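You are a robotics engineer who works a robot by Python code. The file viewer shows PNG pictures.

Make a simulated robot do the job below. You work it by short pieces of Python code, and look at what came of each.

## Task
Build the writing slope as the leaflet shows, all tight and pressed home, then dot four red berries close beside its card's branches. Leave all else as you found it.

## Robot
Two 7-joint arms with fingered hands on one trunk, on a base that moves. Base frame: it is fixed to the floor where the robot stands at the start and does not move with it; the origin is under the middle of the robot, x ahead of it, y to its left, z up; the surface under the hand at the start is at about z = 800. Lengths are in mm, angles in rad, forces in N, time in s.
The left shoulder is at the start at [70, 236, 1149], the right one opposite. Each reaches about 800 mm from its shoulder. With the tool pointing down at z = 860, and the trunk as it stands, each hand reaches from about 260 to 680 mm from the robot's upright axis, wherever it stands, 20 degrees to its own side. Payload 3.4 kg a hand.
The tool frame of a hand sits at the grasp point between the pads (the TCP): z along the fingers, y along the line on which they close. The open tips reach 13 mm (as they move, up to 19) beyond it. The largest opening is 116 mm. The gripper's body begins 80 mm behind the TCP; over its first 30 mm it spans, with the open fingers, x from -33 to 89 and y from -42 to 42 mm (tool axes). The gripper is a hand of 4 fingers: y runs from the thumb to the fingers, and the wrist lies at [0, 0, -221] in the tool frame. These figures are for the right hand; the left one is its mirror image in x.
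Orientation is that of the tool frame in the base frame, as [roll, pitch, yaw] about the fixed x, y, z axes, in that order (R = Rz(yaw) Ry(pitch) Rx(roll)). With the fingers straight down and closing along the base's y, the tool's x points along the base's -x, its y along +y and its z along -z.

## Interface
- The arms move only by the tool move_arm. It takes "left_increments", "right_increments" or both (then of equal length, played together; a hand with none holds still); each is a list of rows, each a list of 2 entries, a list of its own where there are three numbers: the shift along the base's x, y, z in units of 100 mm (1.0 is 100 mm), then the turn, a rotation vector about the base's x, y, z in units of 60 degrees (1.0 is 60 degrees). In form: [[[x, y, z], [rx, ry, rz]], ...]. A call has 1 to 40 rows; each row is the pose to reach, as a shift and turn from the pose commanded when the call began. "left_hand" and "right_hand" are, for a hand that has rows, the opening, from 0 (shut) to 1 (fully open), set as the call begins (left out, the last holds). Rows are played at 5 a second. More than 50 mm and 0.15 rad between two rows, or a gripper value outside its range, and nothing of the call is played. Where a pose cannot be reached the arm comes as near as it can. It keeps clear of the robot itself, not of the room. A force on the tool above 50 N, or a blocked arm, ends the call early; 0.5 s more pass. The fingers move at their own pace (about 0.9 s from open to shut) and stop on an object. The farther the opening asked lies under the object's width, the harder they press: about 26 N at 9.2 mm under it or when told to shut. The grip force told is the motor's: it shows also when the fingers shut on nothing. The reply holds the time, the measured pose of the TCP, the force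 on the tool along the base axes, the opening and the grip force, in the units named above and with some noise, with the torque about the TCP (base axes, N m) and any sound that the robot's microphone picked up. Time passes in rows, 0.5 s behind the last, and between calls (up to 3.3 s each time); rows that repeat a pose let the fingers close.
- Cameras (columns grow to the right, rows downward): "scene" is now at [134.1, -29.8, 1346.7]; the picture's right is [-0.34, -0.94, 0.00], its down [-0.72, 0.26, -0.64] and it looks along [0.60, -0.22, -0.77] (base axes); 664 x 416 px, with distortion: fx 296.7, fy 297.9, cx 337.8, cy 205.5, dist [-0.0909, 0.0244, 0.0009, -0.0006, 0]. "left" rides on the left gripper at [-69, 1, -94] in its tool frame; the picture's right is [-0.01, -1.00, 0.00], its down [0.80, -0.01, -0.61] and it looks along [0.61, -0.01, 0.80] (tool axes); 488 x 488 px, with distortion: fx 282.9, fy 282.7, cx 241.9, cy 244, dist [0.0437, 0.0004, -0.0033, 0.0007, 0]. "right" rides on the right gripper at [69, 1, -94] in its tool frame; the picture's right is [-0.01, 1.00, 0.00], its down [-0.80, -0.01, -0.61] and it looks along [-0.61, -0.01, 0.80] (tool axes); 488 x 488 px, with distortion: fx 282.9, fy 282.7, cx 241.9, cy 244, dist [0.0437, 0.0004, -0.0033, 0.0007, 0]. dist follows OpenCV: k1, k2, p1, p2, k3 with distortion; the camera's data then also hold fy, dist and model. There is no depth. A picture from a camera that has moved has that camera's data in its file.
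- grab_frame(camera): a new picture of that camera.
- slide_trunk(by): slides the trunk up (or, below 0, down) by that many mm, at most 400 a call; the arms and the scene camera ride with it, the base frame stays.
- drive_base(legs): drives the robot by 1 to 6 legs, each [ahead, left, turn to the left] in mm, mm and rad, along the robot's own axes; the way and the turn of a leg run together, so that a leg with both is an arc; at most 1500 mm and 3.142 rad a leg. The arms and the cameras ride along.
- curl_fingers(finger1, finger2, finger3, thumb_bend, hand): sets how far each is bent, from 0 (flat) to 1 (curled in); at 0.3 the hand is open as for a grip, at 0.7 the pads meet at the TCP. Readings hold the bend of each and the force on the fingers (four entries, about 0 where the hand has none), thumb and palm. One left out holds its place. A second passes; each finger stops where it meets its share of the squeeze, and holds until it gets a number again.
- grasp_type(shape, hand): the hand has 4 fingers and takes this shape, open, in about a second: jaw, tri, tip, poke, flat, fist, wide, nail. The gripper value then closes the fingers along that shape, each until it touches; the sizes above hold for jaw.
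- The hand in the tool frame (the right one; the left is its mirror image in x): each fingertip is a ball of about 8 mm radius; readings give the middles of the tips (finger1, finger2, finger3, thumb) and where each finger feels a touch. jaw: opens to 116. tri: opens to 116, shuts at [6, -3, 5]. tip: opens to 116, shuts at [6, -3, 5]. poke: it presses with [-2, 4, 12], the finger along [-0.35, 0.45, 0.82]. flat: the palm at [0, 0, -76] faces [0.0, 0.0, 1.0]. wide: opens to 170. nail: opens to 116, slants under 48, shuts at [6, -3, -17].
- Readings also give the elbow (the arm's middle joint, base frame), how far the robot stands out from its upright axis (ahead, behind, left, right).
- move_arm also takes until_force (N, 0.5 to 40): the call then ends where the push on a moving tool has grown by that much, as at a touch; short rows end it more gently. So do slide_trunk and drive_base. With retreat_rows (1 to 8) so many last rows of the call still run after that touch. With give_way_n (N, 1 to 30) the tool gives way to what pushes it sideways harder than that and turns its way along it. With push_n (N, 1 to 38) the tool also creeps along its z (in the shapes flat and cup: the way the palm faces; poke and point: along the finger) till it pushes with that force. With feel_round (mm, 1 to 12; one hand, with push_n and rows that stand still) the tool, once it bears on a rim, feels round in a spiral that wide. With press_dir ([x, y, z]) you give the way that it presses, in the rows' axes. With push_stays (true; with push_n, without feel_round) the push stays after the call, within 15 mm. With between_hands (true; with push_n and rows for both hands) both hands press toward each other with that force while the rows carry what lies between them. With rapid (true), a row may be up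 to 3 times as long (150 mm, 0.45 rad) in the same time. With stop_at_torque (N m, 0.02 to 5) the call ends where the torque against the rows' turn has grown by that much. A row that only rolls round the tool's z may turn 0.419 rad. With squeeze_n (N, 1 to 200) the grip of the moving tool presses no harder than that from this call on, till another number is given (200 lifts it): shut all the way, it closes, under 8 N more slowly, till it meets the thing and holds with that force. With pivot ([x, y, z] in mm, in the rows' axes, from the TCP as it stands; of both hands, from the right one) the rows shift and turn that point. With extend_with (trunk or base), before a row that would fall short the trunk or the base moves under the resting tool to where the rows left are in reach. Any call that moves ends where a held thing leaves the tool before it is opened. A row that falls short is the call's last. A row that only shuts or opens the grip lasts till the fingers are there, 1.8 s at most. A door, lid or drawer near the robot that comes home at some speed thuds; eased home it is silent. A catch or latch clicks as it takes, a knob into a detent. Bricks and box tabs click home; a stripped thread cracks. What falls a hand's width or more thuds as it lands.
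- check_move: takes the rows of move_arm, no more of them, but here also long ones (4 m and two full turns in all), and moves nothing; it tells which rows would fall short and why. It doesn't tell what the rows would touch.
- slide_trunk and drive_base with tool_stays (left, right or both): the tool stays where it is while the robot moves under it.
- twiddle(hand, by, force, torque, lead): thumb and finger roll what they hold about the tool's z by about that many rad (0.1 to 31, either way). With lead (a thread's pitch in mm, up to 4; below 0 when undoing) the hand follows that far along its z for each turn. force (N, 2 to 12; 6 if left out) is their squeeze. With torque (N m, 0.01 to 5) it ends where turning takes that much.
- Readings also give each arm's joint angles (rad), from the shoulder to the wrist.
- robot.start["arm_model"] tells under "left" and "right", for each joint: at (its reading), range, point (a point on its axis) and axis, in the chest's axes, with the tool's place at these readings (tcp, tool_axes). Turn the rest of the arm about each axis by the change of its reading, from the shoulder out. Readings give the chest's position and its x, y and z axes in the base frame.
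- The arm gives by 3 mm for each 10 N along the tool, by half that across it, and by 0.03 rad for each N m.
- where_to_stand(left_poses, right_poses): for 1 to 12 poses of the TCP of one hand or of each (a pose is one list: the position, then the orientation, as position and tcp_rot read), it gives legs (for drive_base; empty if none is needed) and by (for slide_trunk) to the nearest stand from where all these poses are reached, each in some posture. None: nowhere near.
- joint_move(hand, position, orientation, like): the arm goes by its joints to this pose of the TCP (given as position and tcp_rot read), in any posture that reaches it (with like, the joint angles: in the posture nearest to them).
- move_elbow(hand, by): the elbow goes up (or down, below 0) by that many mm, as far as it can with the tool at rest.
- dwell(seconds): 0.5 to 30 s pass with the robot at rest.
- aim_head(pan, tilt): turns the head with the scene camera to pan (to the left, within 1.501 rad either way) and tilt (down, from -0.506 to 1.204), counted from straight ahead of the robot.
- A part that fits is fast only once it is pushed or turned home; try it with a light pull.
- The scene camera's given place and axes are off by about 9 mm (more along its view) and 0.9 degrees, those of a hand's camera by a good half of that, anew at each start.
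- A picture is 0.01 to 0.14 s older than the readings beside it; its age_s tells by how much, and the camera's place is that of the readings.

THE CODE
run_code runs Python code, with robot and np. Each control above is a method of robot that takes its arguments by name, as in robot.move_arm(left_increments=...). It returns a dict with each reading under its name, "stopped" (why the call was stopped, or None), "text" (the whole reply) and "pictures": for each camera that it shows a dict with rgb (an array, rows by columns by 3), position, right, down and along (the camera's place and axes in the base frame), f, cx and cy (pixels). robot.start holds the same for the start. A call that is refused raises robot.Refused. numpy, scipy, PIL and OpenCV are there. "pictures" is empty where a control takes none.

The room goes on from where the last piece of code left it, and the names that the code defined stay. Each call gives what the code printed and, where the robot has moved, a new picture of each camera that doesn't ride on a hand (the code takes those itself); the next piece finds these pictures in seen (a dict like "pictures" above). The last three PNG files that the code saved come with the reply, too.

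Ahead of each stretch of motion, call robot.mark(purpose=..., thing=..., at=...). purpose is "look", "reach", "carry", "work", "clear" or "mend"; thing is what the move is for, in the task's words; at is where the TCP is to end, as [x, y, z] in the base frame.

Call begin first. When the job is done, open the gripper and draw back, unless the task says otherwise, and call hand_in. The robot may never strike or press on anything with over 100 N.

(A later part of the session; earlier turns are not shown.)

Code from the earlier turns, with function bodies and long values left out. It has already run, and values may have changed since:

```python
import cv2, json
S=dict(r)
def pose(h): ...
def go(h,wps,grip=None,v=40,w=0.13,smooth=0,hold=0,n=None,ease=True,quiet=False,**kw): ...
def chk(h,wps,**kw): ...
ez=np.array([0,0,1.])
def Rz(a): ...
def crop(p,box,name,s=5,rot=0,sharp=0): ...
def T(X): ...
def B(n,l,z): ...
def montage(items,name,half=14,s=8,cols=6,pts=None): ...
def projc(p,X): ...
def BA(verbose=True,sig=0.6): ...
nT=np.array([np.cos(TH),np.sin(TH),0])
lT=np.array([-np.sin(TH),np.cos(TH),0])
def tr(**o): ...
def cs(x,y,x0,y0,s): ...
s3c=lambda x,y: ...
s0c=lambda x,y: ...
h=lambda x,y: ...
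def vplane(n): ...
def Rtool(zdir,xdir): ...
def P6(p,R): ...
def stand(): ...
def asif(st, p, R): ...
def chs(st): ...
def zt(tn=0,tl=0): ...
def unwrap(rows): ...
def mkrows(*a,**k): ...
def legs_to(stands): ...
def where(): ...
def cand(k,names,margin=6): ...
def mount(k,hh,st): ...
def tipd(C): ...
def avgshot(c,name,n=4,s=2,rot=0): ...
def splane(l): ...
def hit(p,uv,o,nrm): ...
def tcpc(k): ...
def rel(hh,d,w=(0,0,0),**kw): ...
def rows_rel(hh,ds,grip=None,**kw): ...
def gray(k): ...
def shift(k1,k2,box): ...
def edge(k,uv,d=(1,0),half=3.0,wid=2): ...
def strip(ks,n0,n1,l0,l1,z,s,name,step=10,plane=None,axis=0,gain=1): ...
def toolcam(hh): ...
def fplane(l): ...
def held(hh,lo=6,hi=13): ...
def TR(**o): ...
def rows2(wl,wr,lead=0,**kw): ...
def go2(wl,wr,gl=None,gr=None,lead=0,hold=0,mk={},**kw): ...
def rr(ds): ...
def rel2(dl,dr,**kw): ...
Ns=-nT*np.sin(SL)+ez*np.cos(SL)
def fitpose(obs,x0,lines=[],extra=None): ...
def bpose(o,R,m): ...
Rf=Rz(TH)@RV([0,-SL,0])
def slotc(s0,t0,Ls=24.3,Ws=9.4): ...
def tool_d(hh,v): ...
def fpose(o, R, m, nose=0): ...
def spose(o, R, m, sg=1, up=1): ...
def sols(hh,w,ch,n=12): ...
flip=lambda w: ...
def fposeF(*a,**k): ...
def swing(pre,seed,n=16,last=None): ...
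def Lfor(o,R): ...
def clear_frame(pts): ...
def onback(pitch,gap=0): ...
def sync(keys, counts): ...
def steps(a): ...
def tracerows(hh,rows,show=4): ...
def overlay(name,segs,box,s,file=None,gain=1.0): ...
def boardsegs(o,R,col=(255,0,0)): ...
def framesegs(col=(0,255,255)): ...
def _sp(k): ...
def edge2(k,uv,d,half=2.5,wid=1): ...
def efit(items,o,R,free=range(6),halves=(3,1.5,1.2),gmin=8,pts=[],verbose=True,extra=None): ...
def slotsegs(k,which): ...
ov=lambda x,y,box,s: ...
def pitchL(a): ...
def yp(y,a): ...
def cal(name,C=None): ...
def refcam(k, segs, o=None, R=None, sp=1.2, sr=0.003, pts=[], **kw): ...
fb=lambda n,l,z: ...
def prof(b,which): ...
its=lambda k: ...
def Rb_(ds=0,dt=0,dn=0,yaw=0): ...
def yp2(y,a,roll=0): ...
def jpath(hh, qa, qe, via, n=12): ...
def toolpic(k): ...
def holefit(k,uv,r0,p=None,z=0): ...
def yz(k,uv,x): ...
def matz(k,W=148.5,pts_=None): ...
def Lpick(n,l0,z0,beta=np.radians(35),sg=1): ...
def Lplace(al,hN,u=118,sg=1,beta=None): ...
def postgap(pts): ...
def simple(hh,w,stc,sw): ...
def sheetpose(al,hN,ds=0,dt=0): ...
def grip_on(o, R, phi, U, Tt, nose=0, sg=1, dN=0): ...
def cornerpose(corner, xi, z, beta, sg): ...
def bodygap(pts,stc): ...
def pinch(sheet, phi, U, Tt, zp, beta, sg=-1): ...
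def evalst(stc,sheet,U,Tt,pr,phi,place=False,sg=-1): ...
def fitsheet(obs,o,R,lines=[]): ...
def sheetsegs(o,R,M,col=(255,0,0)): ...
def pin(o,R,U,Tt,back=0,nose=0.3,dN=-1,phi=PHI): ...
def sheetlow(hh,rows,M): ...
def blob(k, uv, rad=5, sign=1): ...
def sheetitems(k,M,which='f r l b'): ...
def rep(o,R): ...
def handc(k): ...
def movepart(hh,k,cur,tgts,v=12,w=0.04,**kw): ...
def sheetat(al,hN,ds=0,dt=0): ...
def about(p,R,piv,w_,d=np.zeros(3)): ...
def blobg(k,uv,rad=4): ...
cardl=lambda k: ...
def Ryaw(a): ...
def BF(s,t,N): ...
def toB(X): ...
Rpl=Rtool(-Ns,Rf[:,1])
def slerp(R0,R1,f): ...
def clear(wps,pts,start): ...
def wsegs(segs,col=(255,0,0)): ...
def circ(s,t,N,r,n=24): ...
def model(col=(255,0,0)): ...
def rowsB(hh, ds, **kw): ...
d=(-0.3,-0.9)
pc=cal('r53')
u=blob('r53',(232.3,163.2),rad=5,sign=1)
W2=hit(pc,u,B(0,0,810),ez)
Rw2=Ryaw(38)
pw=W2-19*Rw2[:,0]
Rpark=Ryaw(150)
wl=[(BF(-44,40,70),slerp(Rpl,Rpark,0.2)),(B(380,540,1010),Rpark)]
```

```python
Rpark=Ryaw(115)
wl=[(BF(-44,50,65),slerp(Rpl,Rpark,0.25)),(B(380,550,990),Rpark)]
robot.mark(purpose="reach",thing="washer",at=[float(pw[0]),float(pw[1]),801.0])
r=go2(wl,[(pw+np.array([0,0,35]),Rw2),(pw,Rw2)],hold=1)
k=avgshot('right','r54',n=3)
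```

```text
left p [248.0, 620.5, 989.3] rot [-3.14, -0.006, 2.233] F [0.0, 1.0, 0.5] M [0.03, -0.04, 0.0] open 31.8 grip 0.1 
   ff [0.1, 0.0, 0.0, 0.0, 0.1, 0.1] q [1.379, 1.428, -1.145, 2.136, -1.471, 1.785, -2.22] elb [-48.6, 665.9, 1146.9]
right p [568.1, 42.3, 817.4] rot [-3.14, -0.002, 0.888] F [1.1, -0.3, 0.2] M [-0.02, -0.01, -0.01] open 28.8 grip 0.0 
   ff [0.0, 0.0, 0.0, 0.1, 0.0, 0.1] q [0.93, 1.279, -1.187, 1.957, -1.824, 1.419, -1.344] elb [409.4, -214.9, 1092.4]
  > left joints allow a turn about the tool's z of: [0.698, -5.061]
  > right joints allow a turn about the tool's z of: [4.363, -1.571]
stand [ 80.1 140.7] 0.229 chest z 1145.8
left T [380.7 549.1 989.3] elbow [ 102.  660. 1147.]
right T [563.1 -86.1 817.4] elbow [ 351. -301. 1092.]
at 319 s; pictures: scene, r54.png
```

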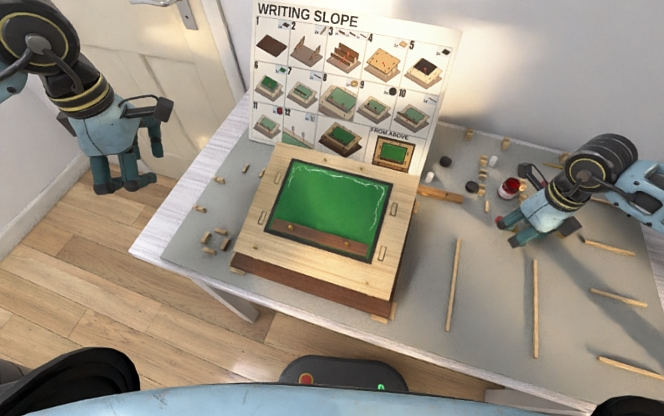

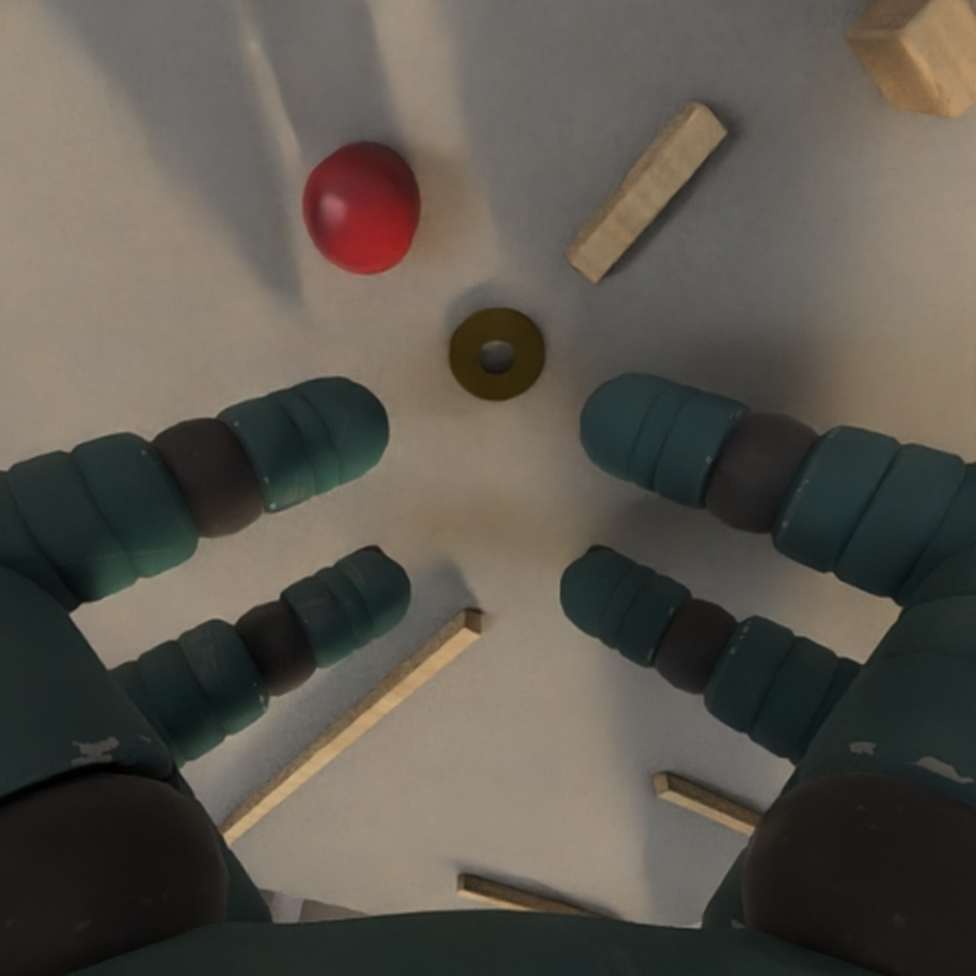

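```python
tp=toolpic('r54')
def fitcirc(k,uv,rpx,n=48,half=4,sign=0):
    # edge points along radial lines round uv; returns pixel points
    im=cal(k)['rgb'].astype('float32'); out=[]
    for a in np.linspace(0,2*np.pi,n,endpoint=False):
        d=np.array([np.cos(a),np.sin(a)]); ts=np.arange(-half,half+.01,0.25)+rpx
        P=np.array(uv)[None]+ts[:,None]*d[None]
        v=cv2.remap(im,P[:,0].astype('float32')[None],P[:,1].astype('float32')[None],cv2.INTER_CUBIC)[0]
        g=np.linalg.norm(np.gradient(v,axis=0),axis=1); i=g.argmax()
        if 0<i<len(g)-1:
            lo,hi=max(i-3,0),min(i+4,len(g)); t=(ts[lo:hi]*g[lo:hi]).sum()/g[lo:hi].sum()
            out.append(np.array(uv)+t*d)
    return np.array(out)
from scipy.optimize import least_squares
def circ3(pic,P,o,nrm,ax):
    X=np.array([hit(pic,u,o,nrm) for u in P]); Y=(X-o)@np.array(ax).T
    f=lambda x:np.hypot(Y[:,0]-x[0],Y[:,1]-x[1])-x[2]
    s=least_squares(f,[Y[:,0].mean(),Y[:,1].mean(),5],loss='soft_l1',f_scale=0.1)
    return s.x,np.median(abs(s.fun))
P=fitcirc('r54',(248,176.5),23.3)
ex,ey=np.array([1.,0,0]),np.array([0,1.,0])
for z in (6,7,8): print(z,circ3(tp,P,np.array([0,0,z*1.]),ez,(ex,ey)))
print(S['right_fingertips'])
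for uv,rr in [((166,214),28),((318,212),28)]:
    print(hit(tp,uv,np.array([0,0,-17.]),ez))
print('cap',T(hit(cal('r54'),(180.5,103.5),B(0,0,818),ez)))
crop(cal('r54'),(140,55,290,210),'c1.png',s=6)
```

```text
6 (array([19.239,  2.339,  9.059]), np.float64(0.06500965639887024))
7 (array([18.784,  2.359,  9.152]), np.float64(0.06571193998719504))
8 (array([18.33 ,  2.379,  9.244]), np.float64(0.06641453761610894))
[[19.0, 22.5, -17.0], [-18.7, 21.6, -16.4], [-18.9, -22.2, -17.7], [18.8, -22.6, -18.0]]
[ 17.942 -23.322 -17.   ]
[ 18.265  23.374 -17.   ]
cap [586.665 -43.917 818.   ]
at 319 s; pictures: c1.png
```

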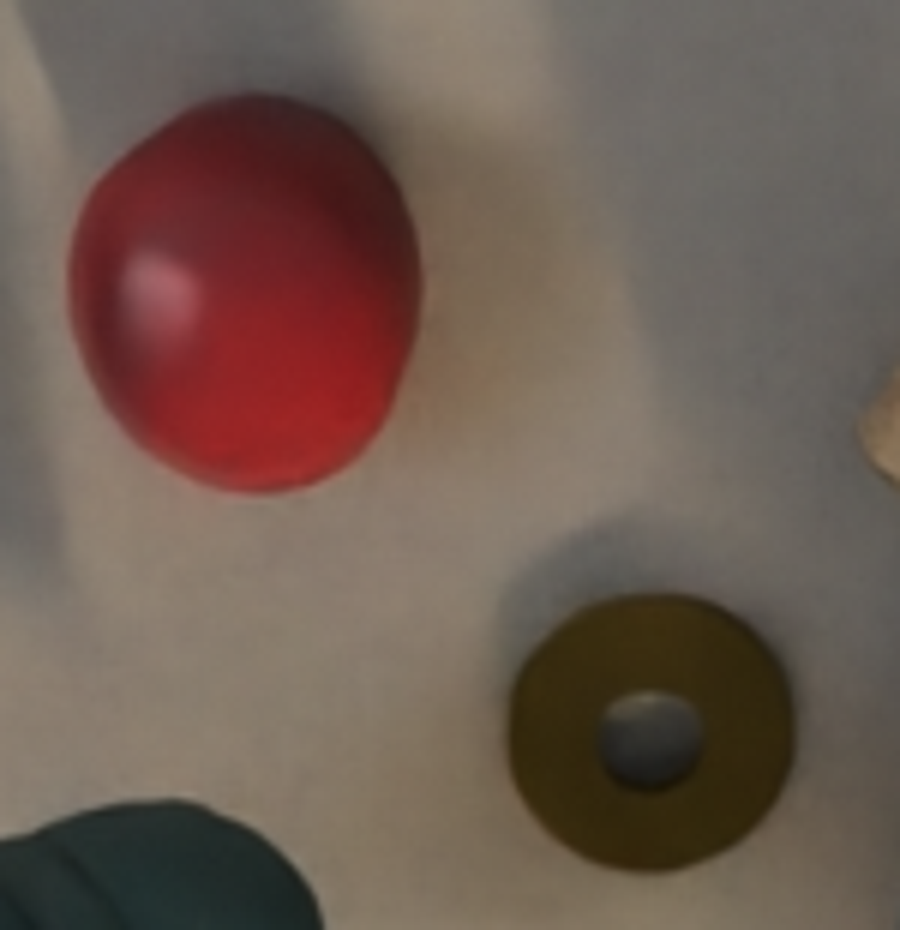

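```python
def rowsTool(hh,ds,**kw):
    R=pose(hh)[1]; out=[]
    for d in ds:
        v=R@np.array(d[:3],float); out.append((v@nT,v@lT,v[2]))
    return rows_rel(hh,out,**kw)
r=rowsTool('right',[(0,2.4,7),(0,2.4,13),(0,2.4,15.5),(0,2.4,16),(0,2.4,16),(0,2.4,16)],push_n=3)
print(T(pose('right')[0]))
k=avgshot('right','r55',n=2)
```

```text
right p [570.6, 41.0, 800.1] rot [3.141, -0.003, 0.888] F [0.4, -0.1, 4.8] M [0.02, -0.02, -0.03] open 29.4 grip 0.1 
   ff [1.9, 0.4, 1.6, 0.0, 0.9, 0.0] q [0.902, 1.264, -1.203, 1.923, -1.85, 1.379, -1.354] elb [409.2, -213.3, 1084.8]
  > left_mean force: [0.04, 0.13, -0.15]
  > right_mean force: [0.05, -0.79, 5.1]
  > right_touch: [[18.4, 21.4, -8.2], [-21.2, 20.4, -8.3], [-19.7, -21.3, -8.3], [18.4, -20.6, -7.6]]
  > right joints allow a turn about the tool's z of: [4.363, -1.571]
   T [565.3 -87.9 800.1] F(T) [ 0.4 -0.2  4.8] M(T) [ 0.02 -0.02 -0.03]
[565.277 -87.903 800.1  ]
at 320 s; pictures: scene, r55.png
```

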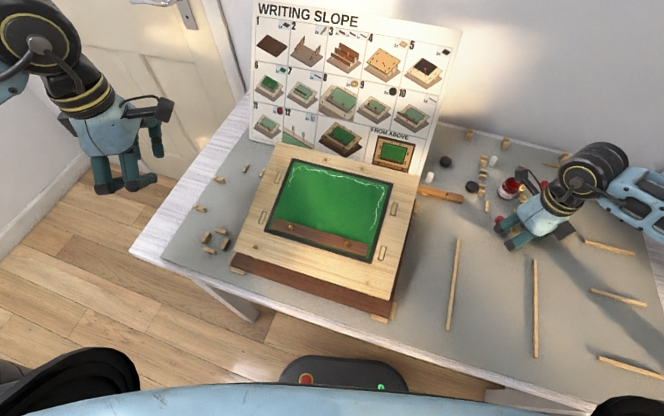

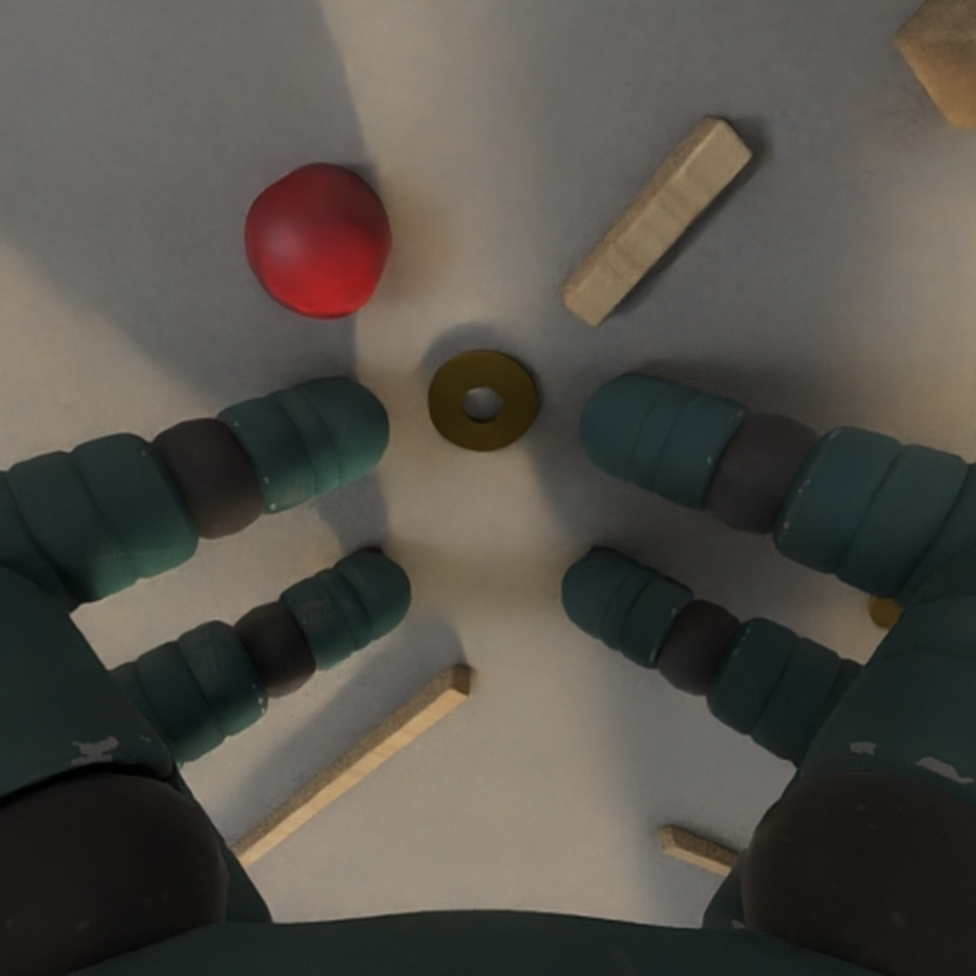

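```python
r=rows_rel('right',[(0,0,0)]*8,grip=0.0,push_n=3,squeeze_n=5)
print(S['right_fingertips'])
k=avgshot('right','r56',n=2)
```

```text
right p [570.5, 41.0, 799.8] rot [3.141, -0.002, 0.888] F [1.5, -0.1, 2.1] M [0.01, 0.0, 0.02] open 4.3 grip 4.6 
   ff [6.0, 0.0, 0.0, 0.0, 5.4, 0.0] q [0.902, 1.264, -1.203, 1.925, -1.852, 1.379, -1.354] elb [410.7, -213.7, 1088.2]
  > left_mean force: [0.49, 0.24, -0.05]
  > right_mean force: [0.01, 0.11, 2.96]
  > right_touch: [[16.1, 9.2, -9.5], -, -, [21.2, -8.9, -9.3]]
  > right joints allow a turn about the tool's z of: [4.363, -1.571]
   T [565.2 -87.9 799.8] F(T) [ 1.4 -0.4  2.1] M(T) [ 0.01 -0.    0.02]
[[19.0, 12.1, -17.9], [-18.8, 6.9, -19.2], [-19.5, -6.6, -19.5], [19.4, -10.2, -17.7]]
at 322 s; pictures: scene, r56.png
```

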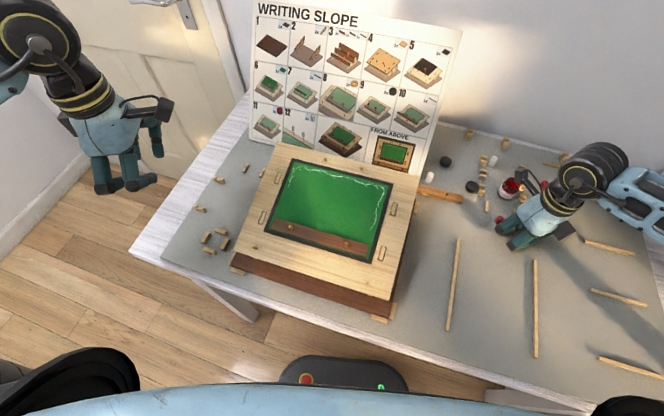

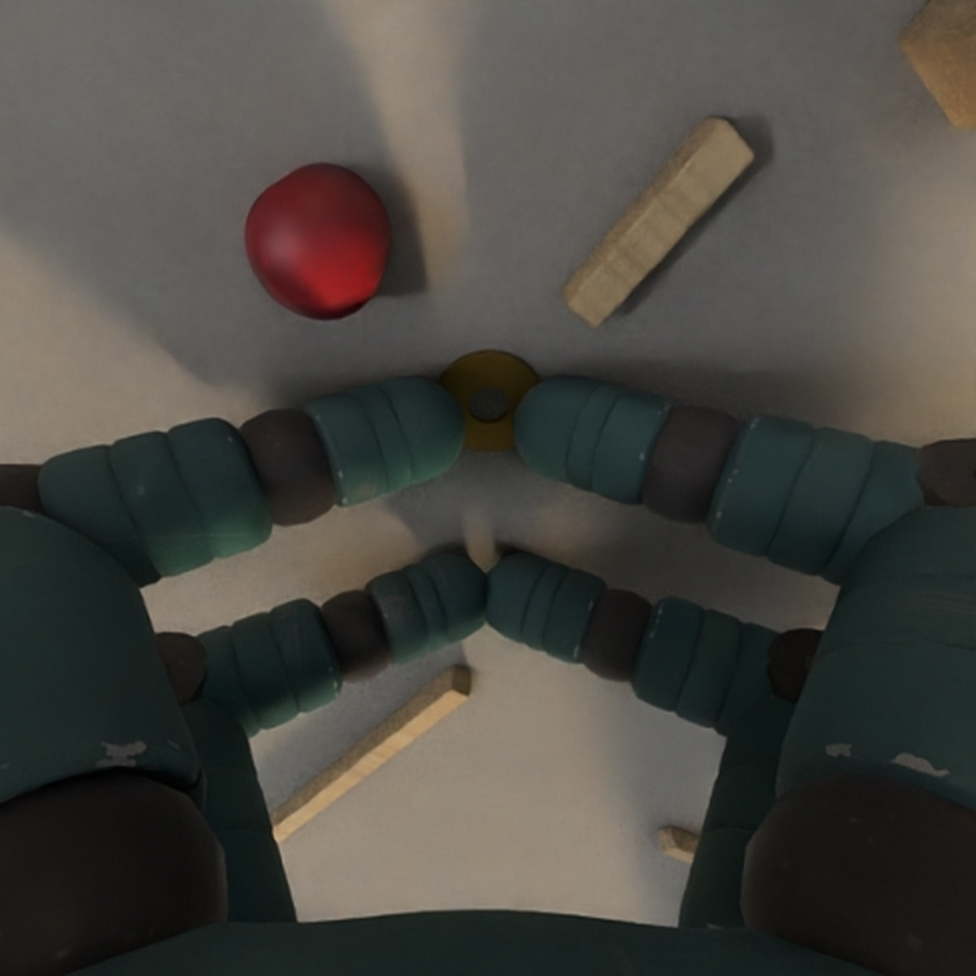

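```python
def Rsl(a):  # tool along the board's normal, x at angle a (deg) from up-slope towards the left
    a=np.radians(a); return Rtool(-Ns,np.cos(a)*Rf[:,0]+np.sin(a)*Rf[:,1])
Rws=Rsl(40)
wo=np.array([19,0.8,-9.0])
def tcp_for(X,R,o): return X-R@o
pt=tcp_for(BF(-44,-50,36),Rws,wo)
robot.mark(purpose="carry",thing="washer",at=[float(v) for v in tcp_for(BF(-44,-50,11),Rws,wo)])
p0,R0=pose('right')
wps=[(B(545,-60,885),slerp(R0,Rws,0.1)),(B(455,110,930),slerp(R0,Rws,0.65)),(pt,Rws)]
print(chk('right',[(p0+np.array([0,0,32]),R0)]+wps+[(tcp_for(BF(-44,50,11),Rws,wo),Rws)])['text'][:80])
r=rows_rel('right',[(0,0,5),(0,0,13),(0,0,21),(0,0,32)])
k=avgshot('right','r57',n=2)
```

```text
15 rows: every row is in reach
right fingertips at the last pose, as now bent (base frame): [[328.0, 408.0, 897.0], [302.0, 381.0, 890.0], [291.0, 389.0, 888.0], [310.0, 422.0, 893.0]]
every row is in reach
right fingertips at the last pose, as now bent (base frame
right p [569.2, 39.8, 831.0] rot [3.141, -0.002, 0.888] F [0.7, -0.2, 0.6] M [0.0, 0.03, 0.02] open 3.9 grip 4.6 
   ff [4.8, 0.1, 0.0, 0.1, 4.7, 0.1] q [0.941, 1.293, -1.164, 1.969, -1.805, 1.445, -1.349] elb [412.1, -218.5, 1095.2]
  > right_touch: [[15.9, 9.2, -9.0], -, -, [21.7, -7.7, -9.3]]
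  > right joints allow a turn about the tool's z of: [4.363, -1.571]
   T [563.6 -88.8 831. ] F(T) [ 0.6 -0.4  0.6] M(T) [0.01 0.03 0.02]
at 323 s; pictures: scene, r57.png
```

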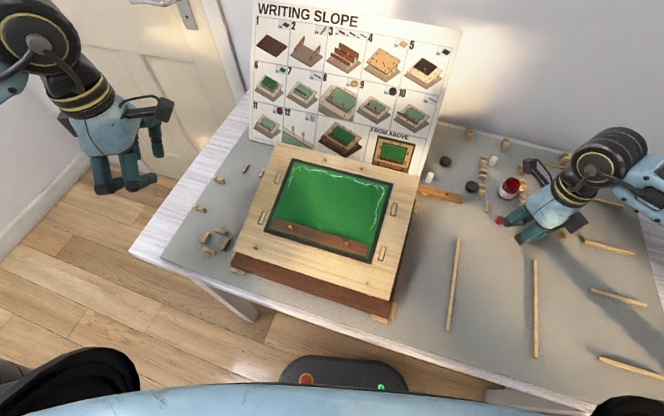

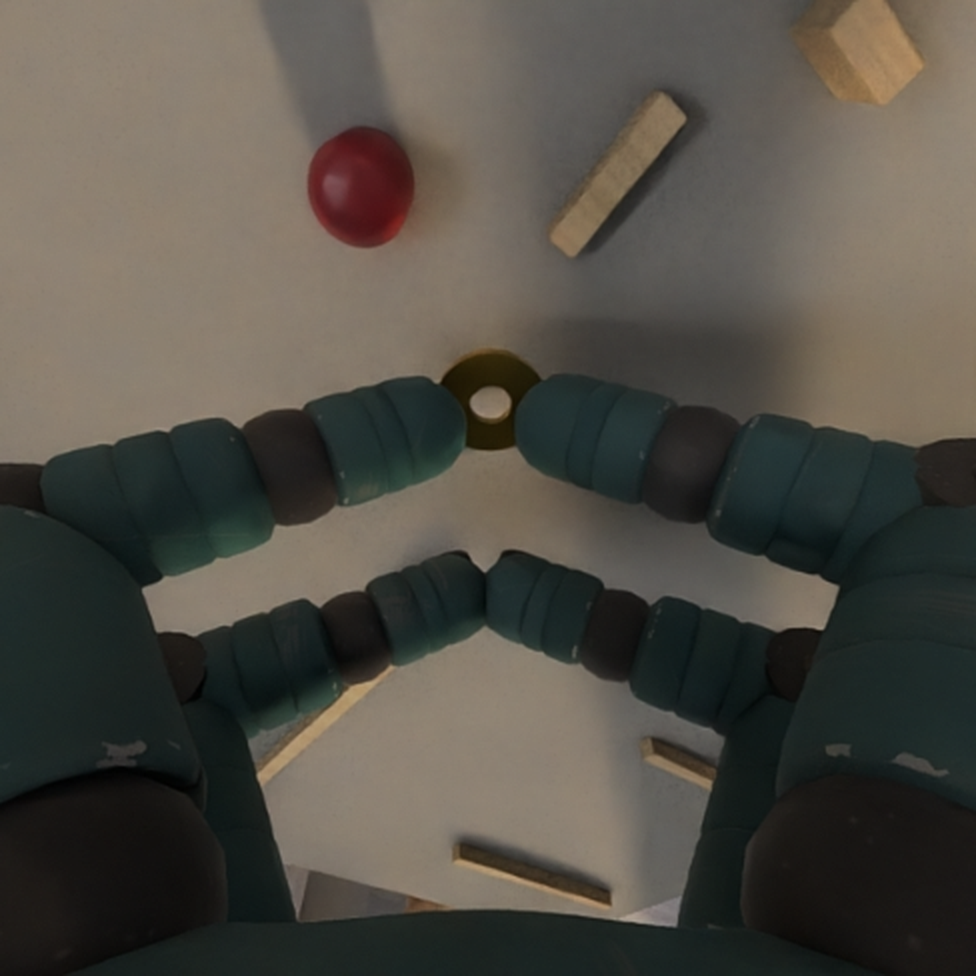

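```python
r=go('right',wps,v=40,w=0.12,smooth=1,hold=1)
k=avgshot('right','r58',n=4)
print(toB(pose('right')[0]+pose('right')[1]@wo))
```

```text
right p [329.9, 304.4, 900.3] rot [2.97, -0.197, 0.938] F [-0.1, -0.5, -0.1] M [0.01, -0.06, 0.01] open 3.7 grip 5.0 
   ff [4.3, 0.1, 0.0, 0.1, 4.4, 0.0] q [1.447, 0.222, -1.609, 2.161, -1.927, 1.731, -0.119] elb [475.2, 63.3, 1113.6]
  > right_touch: [[18.9, 9.5, -8.8], -, -, [19.6, -7.2, -8.8]]
  > right joints allow a turn about the tool's z of: [3.142, -2.967]
[-41.765 -48.876  36.917]
at 326 s; pictures: scene, r58.png
```

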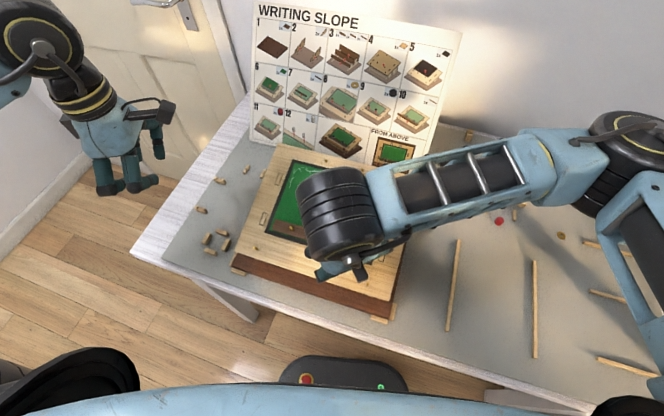

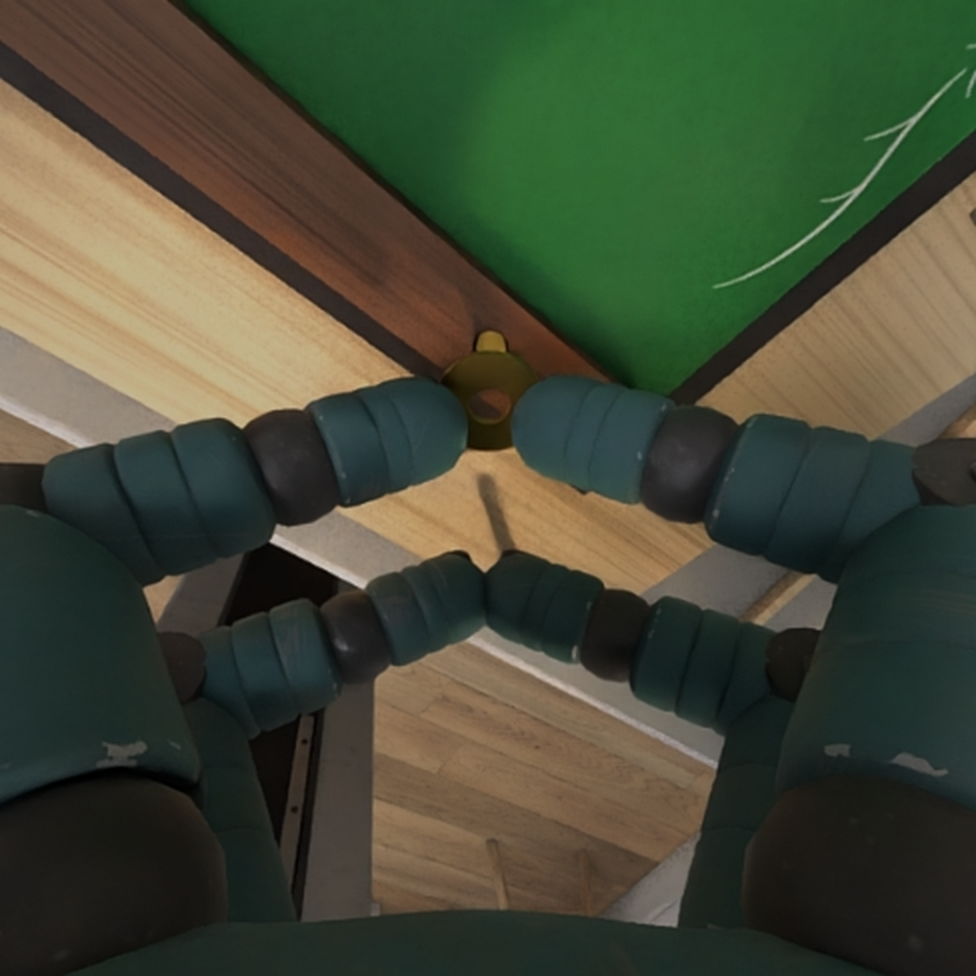

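```python
segs=[((-62.5,-36,2),(-62.5,12,2)),((-110.5,-30,0),(-110.5,5,0)),((-110.5,-80,0),(-110.5,-66,0)),((-25,-97.7,2),(50,-97.7,2)),((-25,-90,3),(55,-90,3)),((-60,-140,0),(-48,-140,0))]
refcam('r58',segs)
overlay('r58',model()+[((255,255,0),circ(-44,-50,9,3)),((255,255,0),[BF(-54,85,9),BF(-54,-85,9),BF(-34,-85,9),BF(-34,85,9)])],(0,0,488,340),2.6,'c1.png')
overlay('r58',[((0,255,255),circ(-44,-50,18,3)),((255,255,0),circ(-44,-50,9,3))],(205,150,285,235),11,'c2.png',gain=1.6)
pt_,Rt=tcpc('r58'); print(toB(pt_+Rt@wo))
```

```text
n 38 rms 0.43 per seg [0.1, 0.1, -0.1, 0.6, -0.4, -0.3]
r58 cam moved [1.7 1.1 0.8] [ 0.001 -0.    -0.001]
code92:11: RuntimeWarning: invalid value encountered in cast
  if len(P)>1:cv2.polylines(im,[np.round(uv*8).astype(np.int32)],False,col,1,cv2.LINE_AA,3)
[-43.628 -47.802  36.311]
at 326 s; pictures: c1.png, c2.png
```

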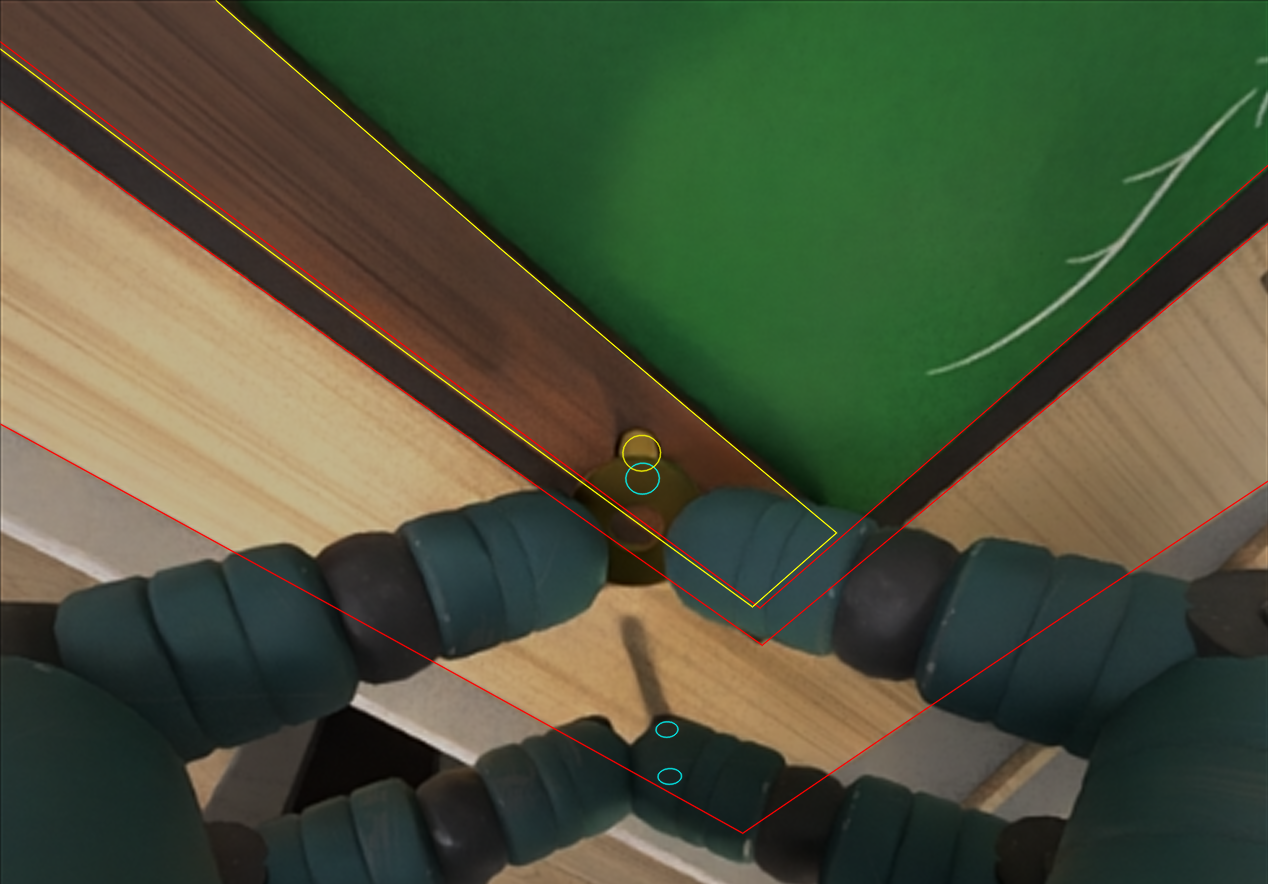

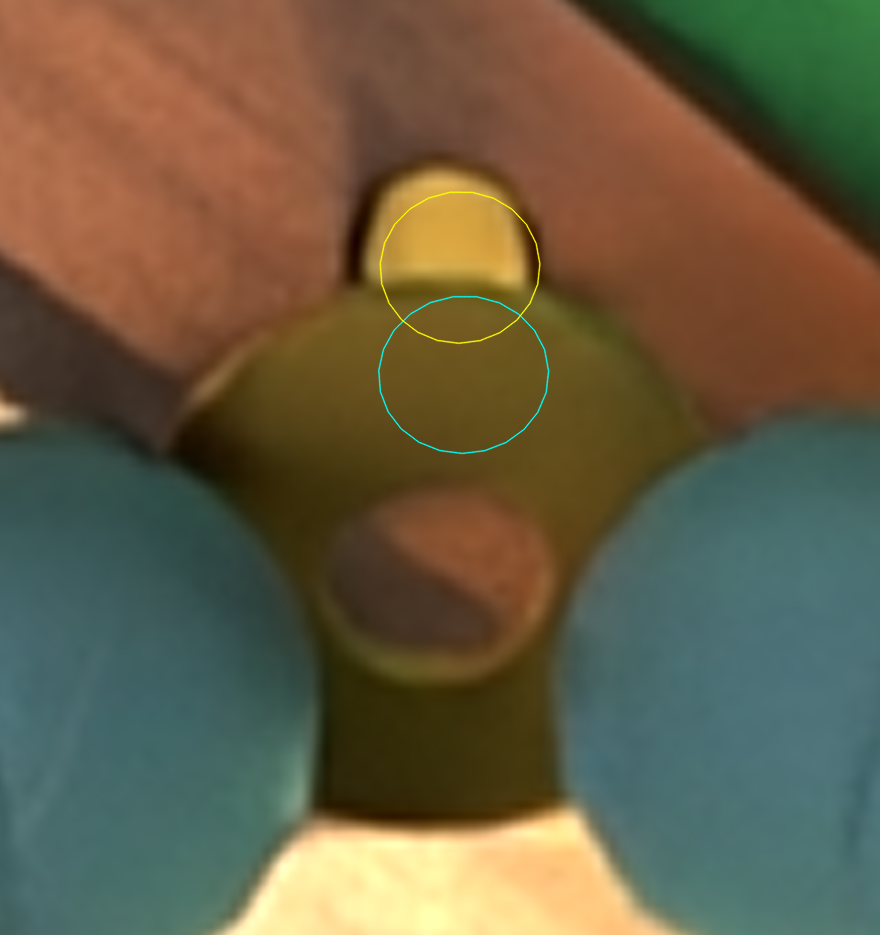

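```python
segsL=[((-110.5,-60,0),(-110.5,0,0)),((-62.5,-75,2),(-62.5,-5,2)),((-62.5,20,2),(-62.5,40,2)),((-60,97.7,2),(-56,97.7,2)),((-28,97.7,2),(5,97.7,2)),((-28,90,3),(-5,90,3)),((-90,140,0),(-60,140,0)),((-25,140,0),(30,140,0))]
for kk in ('l65','l66'):
    refcam(kk,segsL,sp=2.0)
    pt_,Rt=tcpc(kk); print(kk,toB(pt_), toB(pt_+Rt@np.array([-50.2,0.4,-12.4])), toB(pt_+Rt@np.array([49.8,0.4,-12.4])))
montage([('l65',(233,137),'a'),('l65',(234.5,357),'b'),('l66',(235,109),'c'),('l66',(235.5,314),'d')],'c1.png',half=20,s=8,cols=4)
pc=cal('r58')
for N in (9,10,11,12): print(N,toB(hit(pc,(205+446/11-0.5+0.0,150+(166+77)/11-0.5),BF(0,0,N),Ns)))
```

```text
n 61 rms 0.3 per seg [-0.0, 0.0, None, -0.2, -0.2, 0.6, 0.1, 0.0]
l65 cam moved [-0.  -1.7  1.8] [-0.001 -0.002  0.002]
l65 [-44.866  -2.37   -2.631] [-44.636 -52.525   9.953] [-44.158  47.473   9.58 ]
n 71 rms 0.3 per seg [-0.0, -0.0, 0.1, -0.4, -0.2, 0.5, 0.2, -0.1]
l66 cam moved [-0.5 -3.8  0.2] [-0.    -0.004 -0.   ]
l66 [-44.313  -0.214  22.209] [-43.928 -50.33   34.943] [-43.744  49.667  34.272]
9 [-43.556 -48.946   9.   ]
10 [-43.229 -48.66   10.   ]
11 [-42.902 -48.373  11.   ]
12 [-42.574 -48.086  12.   ]
at 326 s; pictures: c1.png
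```

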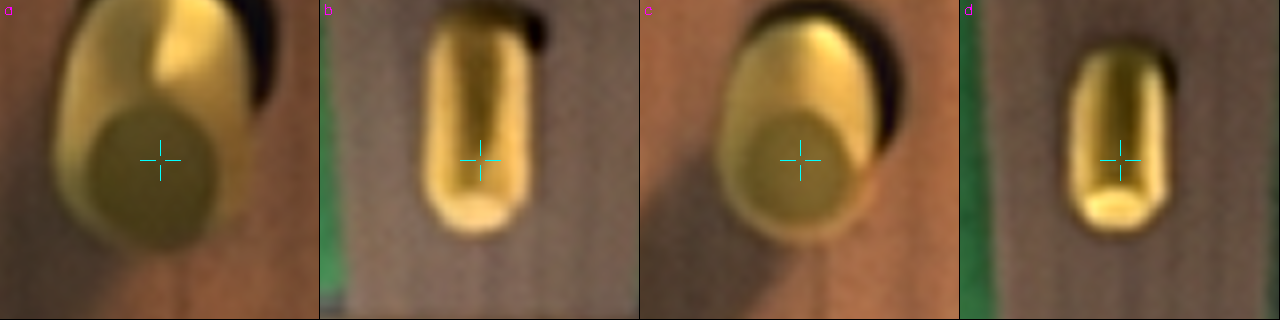

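```python
tp=toolpic('r58')
for z in (-9.5,-10.2,-11): print(z,hit(tp,(244.3,202.7),np.array([0,0,z]),ez))
P=fitcirc('r57',(244.6,201),10,half=2.5); print(circ3(toolpic('r57'),P,np.array([0,0,-9.7]),ez,(ex,ey)))
pc=cal('r58'); pt_,Rt=tcpc('r58')
wo=hit(tp,(244.3,202.7),np.array([0,0,-10.2]),ez)
hw=toB(pt_+Rt@wo); st=toB(hit(pc,(245.0,171.6),BF(0,0,9),Ns)); print(hw,st,st-hw,(Rf.T@Rt[:,2]))
```

```text
-9.5 [17.543  0.855 -9.5  ]
-10.2 [ 17.935   0.851 -10.2  ]
-11 [ 18.383   0.846 -11.   ]
(array([18.269,  1.131,  3.117]), np.float64(0.13159051476197758))
[-44.409 -48.518  37.517] [-43.571 -48.935   9.   ] [  0.837  -0.417 -28.517] [-0.003 -0.005 -1.   ]
at 326 s; pictures: none, as the robot has not moved
```

```python
d=(0.8,-0.4)
r=rowsB('right',[(d[0],d[1],-7),(d[0],d[1],-13),(d[0],d[1],-15.5),(d[0],d[1],-15.5)])
k=avgshot('right','r59',n=4)
refcam('r59',segs)
overlay('r59',[((0,255,255),circ(-43.6,-48.9,18,2)),((255,255,0),circ(-43.6,-48.9,9,3))],(205,160,285,245),11,'c2.png',gain=1.8)
pt_,Rt=tcpc('r59'); print(toB(pt_+Rt@wo))
```

```text
right p [334.1, 304.6, 885.4] rot [2.971, -0.196, 0.942] F [0.1, -1.2, -0.6] M [0.01, 0.01, 0.0] open 3.7 grip 4.3 
   ff [4.3, 0.0, 0.0, 0.1, 4.3, 0.0] q [1.428, 0.234, -1.644, 2.15, -1.965, 1.7, -0.133] elb [477.1, 60.4, 1107.1]
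  > right_touch: [[18.5, 8.5, -9.2], -, -, [19.5, -6.0, -9.2]]
  > right joints allow a turn about the tool's z of: [3.316, -2.967]
   T [393.9 222.  885.4] F(T) [-0.2 -1.2 -0.6] M(T) [0.01 0.01 0.  ]
n 34 rms 0.42 per seg [0.0, -0.3, -0.2, 0.6, -0.5, -0.1]
r59 cam moved [0.8 0.7 1.4] [ 0.001 -0.001 -0.001]
[-43.651 -48.765  20.927]
at 327 s; pictures: scene, r59.png, c2.png
```

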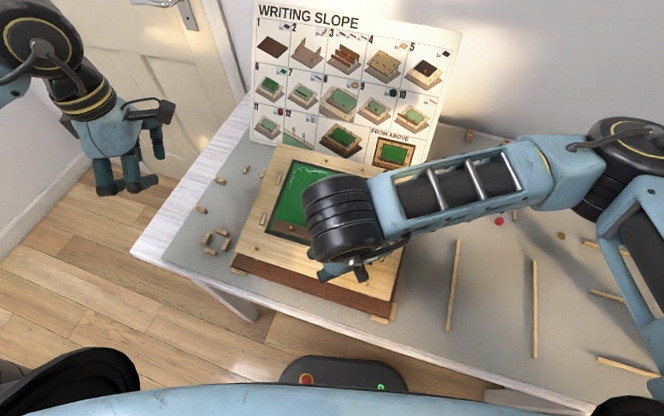

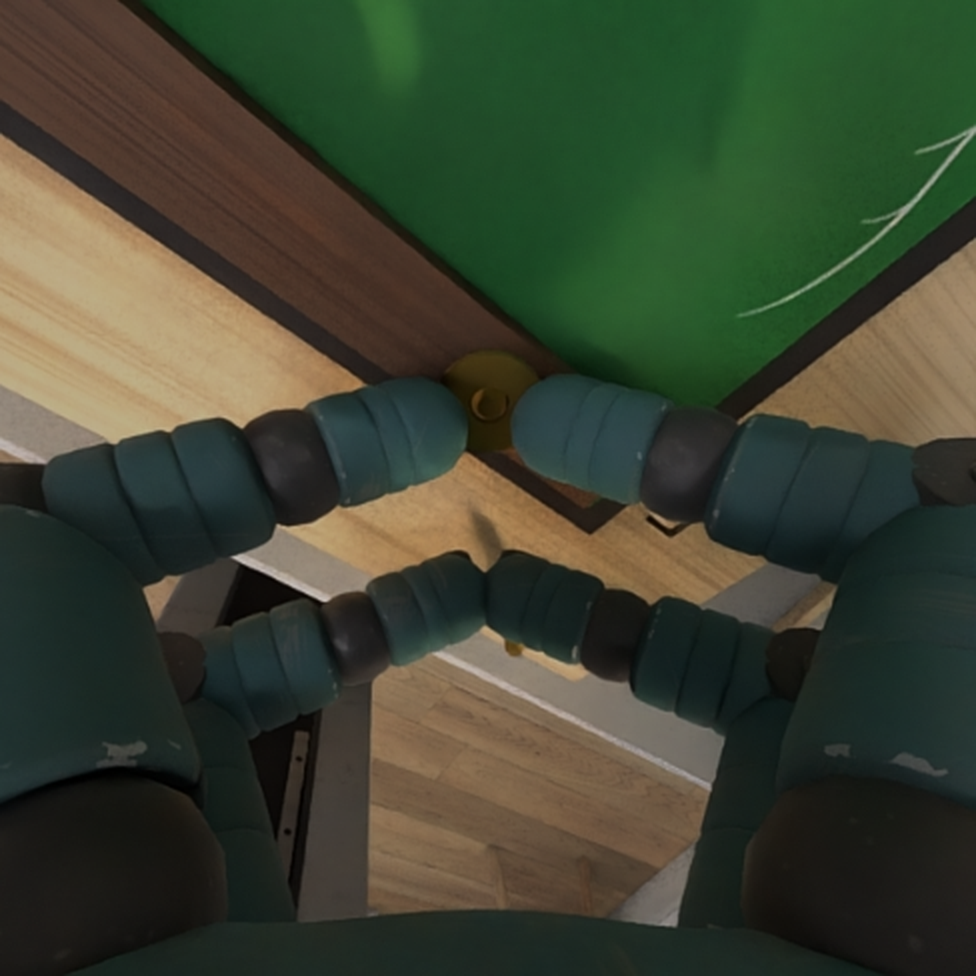

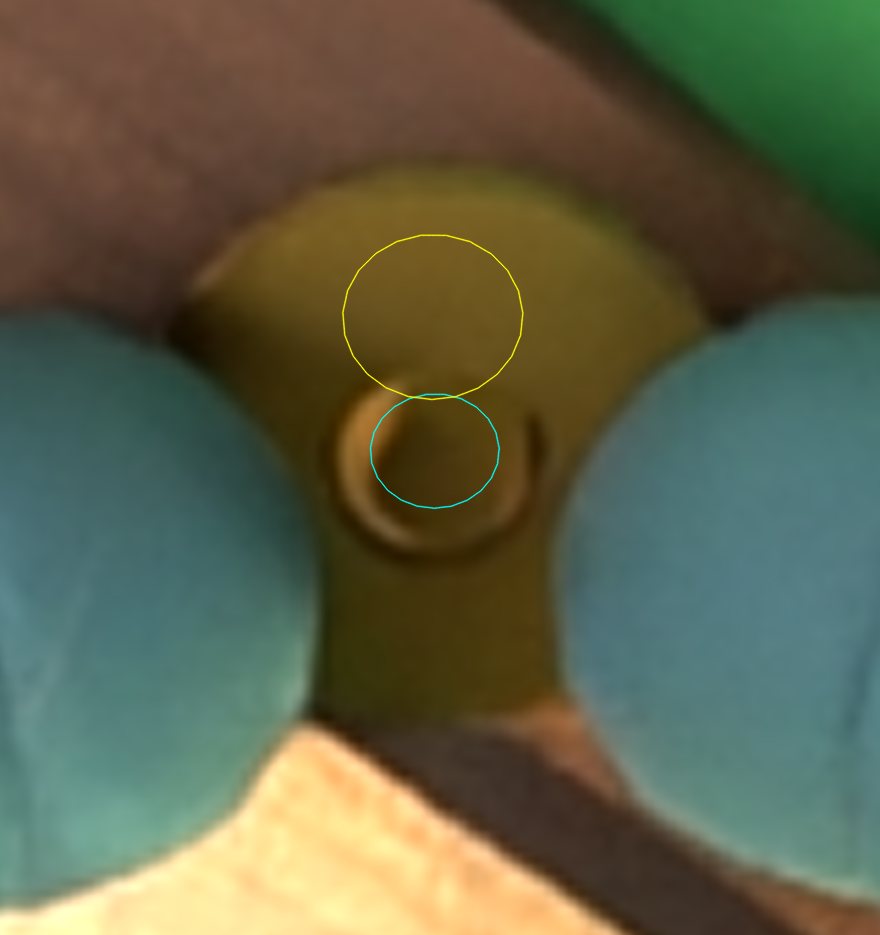

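```python
r=rowsB('right',[(0,0,-1.5),(0,0,-3.5),(0,0,-6),(0,0,-9),(0,0,-11),(0,0,-13)],until_force=2.5)
k=avgshot('right','r60',n=3)
print(toB(pose('right')[0]+pose('right')[1]@wo))
crop(cal('r60'),(205,160,285,245),'c2.png',s=11)
```

```text
STOPPED: stopped in row 6 (right hand): the force on the tool changed by as much as was asked; the commanded pose now lies on the row's line, as far along as the tool got
right p [335.8, 304.5, 875.4] rot [2.971, -0.198, 0.942] F [0.0, -0.5, 0.1] M [-0.02, 0.02, 0.0] open 3.8 grip 5.0 
   ff [4.6, 0.0, 0.1, 0.1, 4.7, 0.0] q [1.417, 0.239, -1.667, 2.14, -1.991, 1.681, -0.138] elb [478.1, 56.5, 1106.1]
  > right_touch: [[19.7, 9.4, -9.0], -, -, [19.1, -7.5, -9.2]]
  > right joints allow a turn about the tool's z of: [3.316, -2.967]
  > stopped in row 6 (right hand): the force on the tool changed by as much as was asked; the commanded pose now lies on the row's line, as far along as the tool got
   T [395.5 221.5 875.4] F(T) [-0.1 -0.5  0.1] M(T) [-0.02  0.02  0.  ]
[-43.459 -50.79   12.602]
at 329 s; pictures: scene, r60.png, c2.png
```

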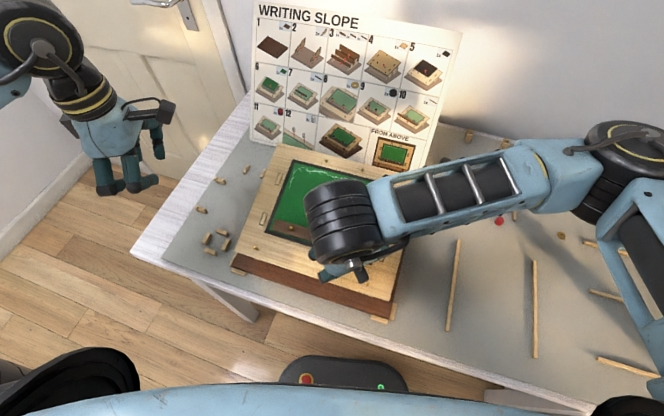

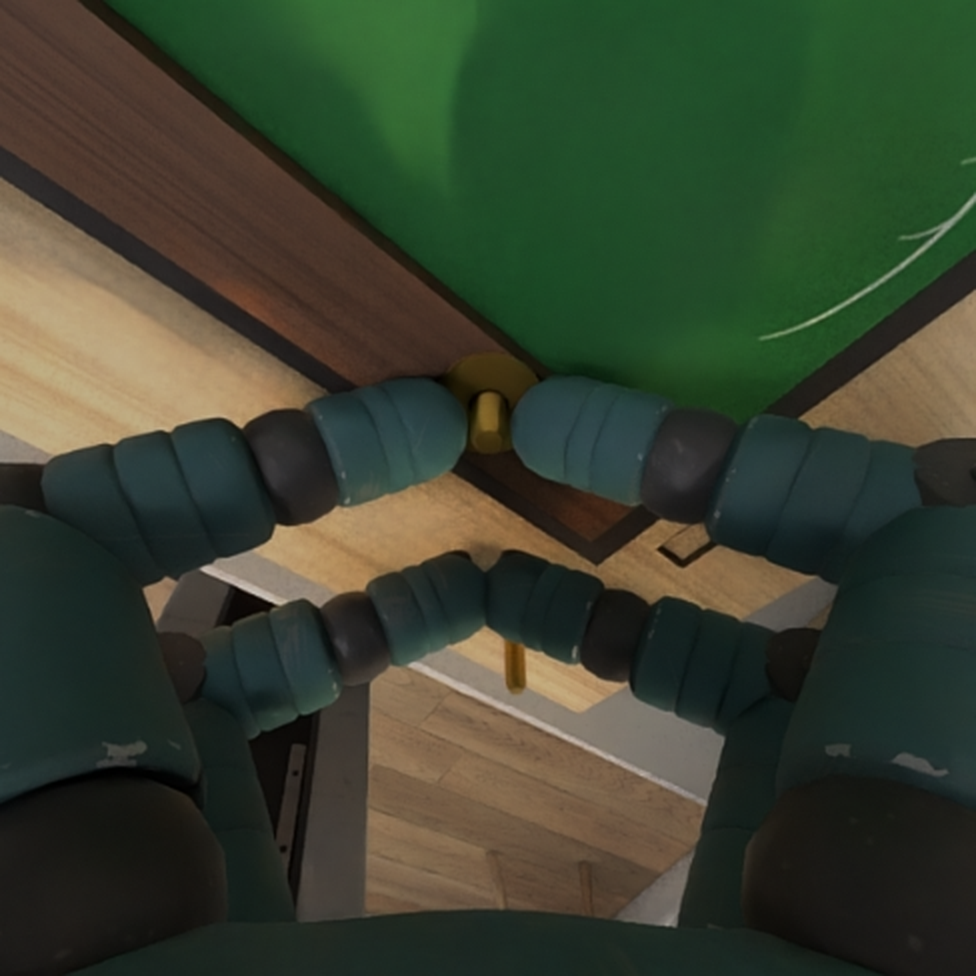

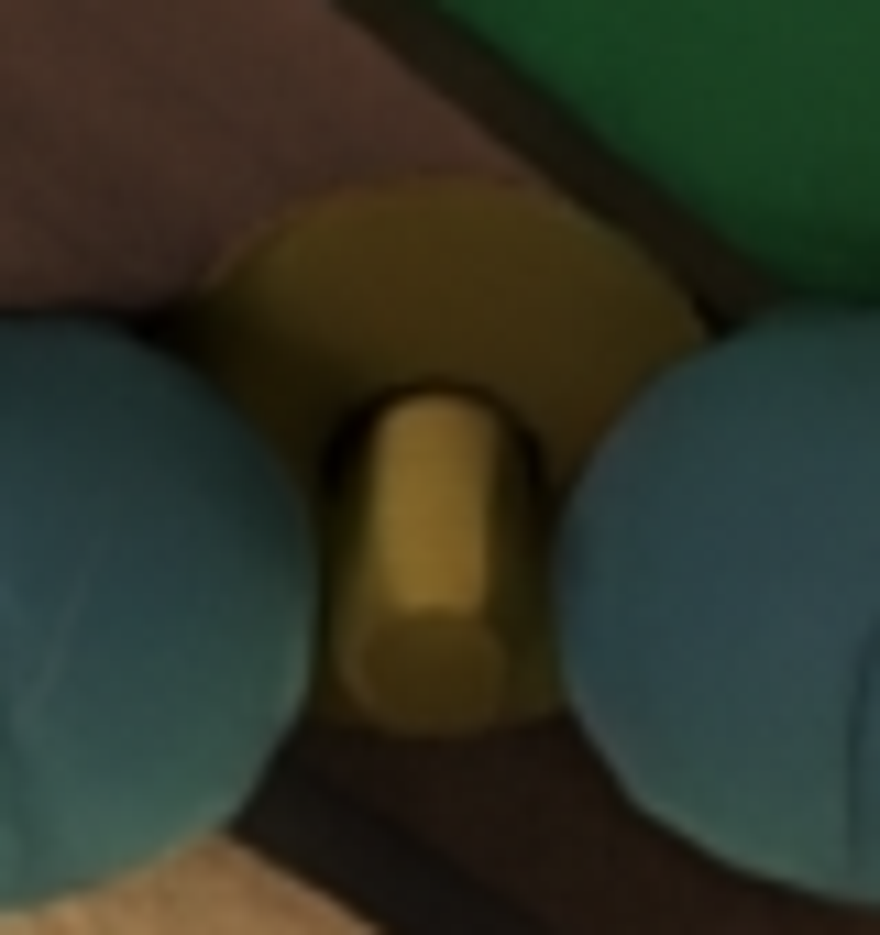

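```python
strip(['r52','s67'],500,800,-330,140,812,2.0,'c1.png',step=20,axis=1)
print(T(hit(cal('r52'),blob('r52',(297.3,281.5),rad=3,sign=1),B(0,0,810),ez)))
```

```text
[ 599.826 -178.039  810.   ]
at 329 s; pictures: c1.png
```

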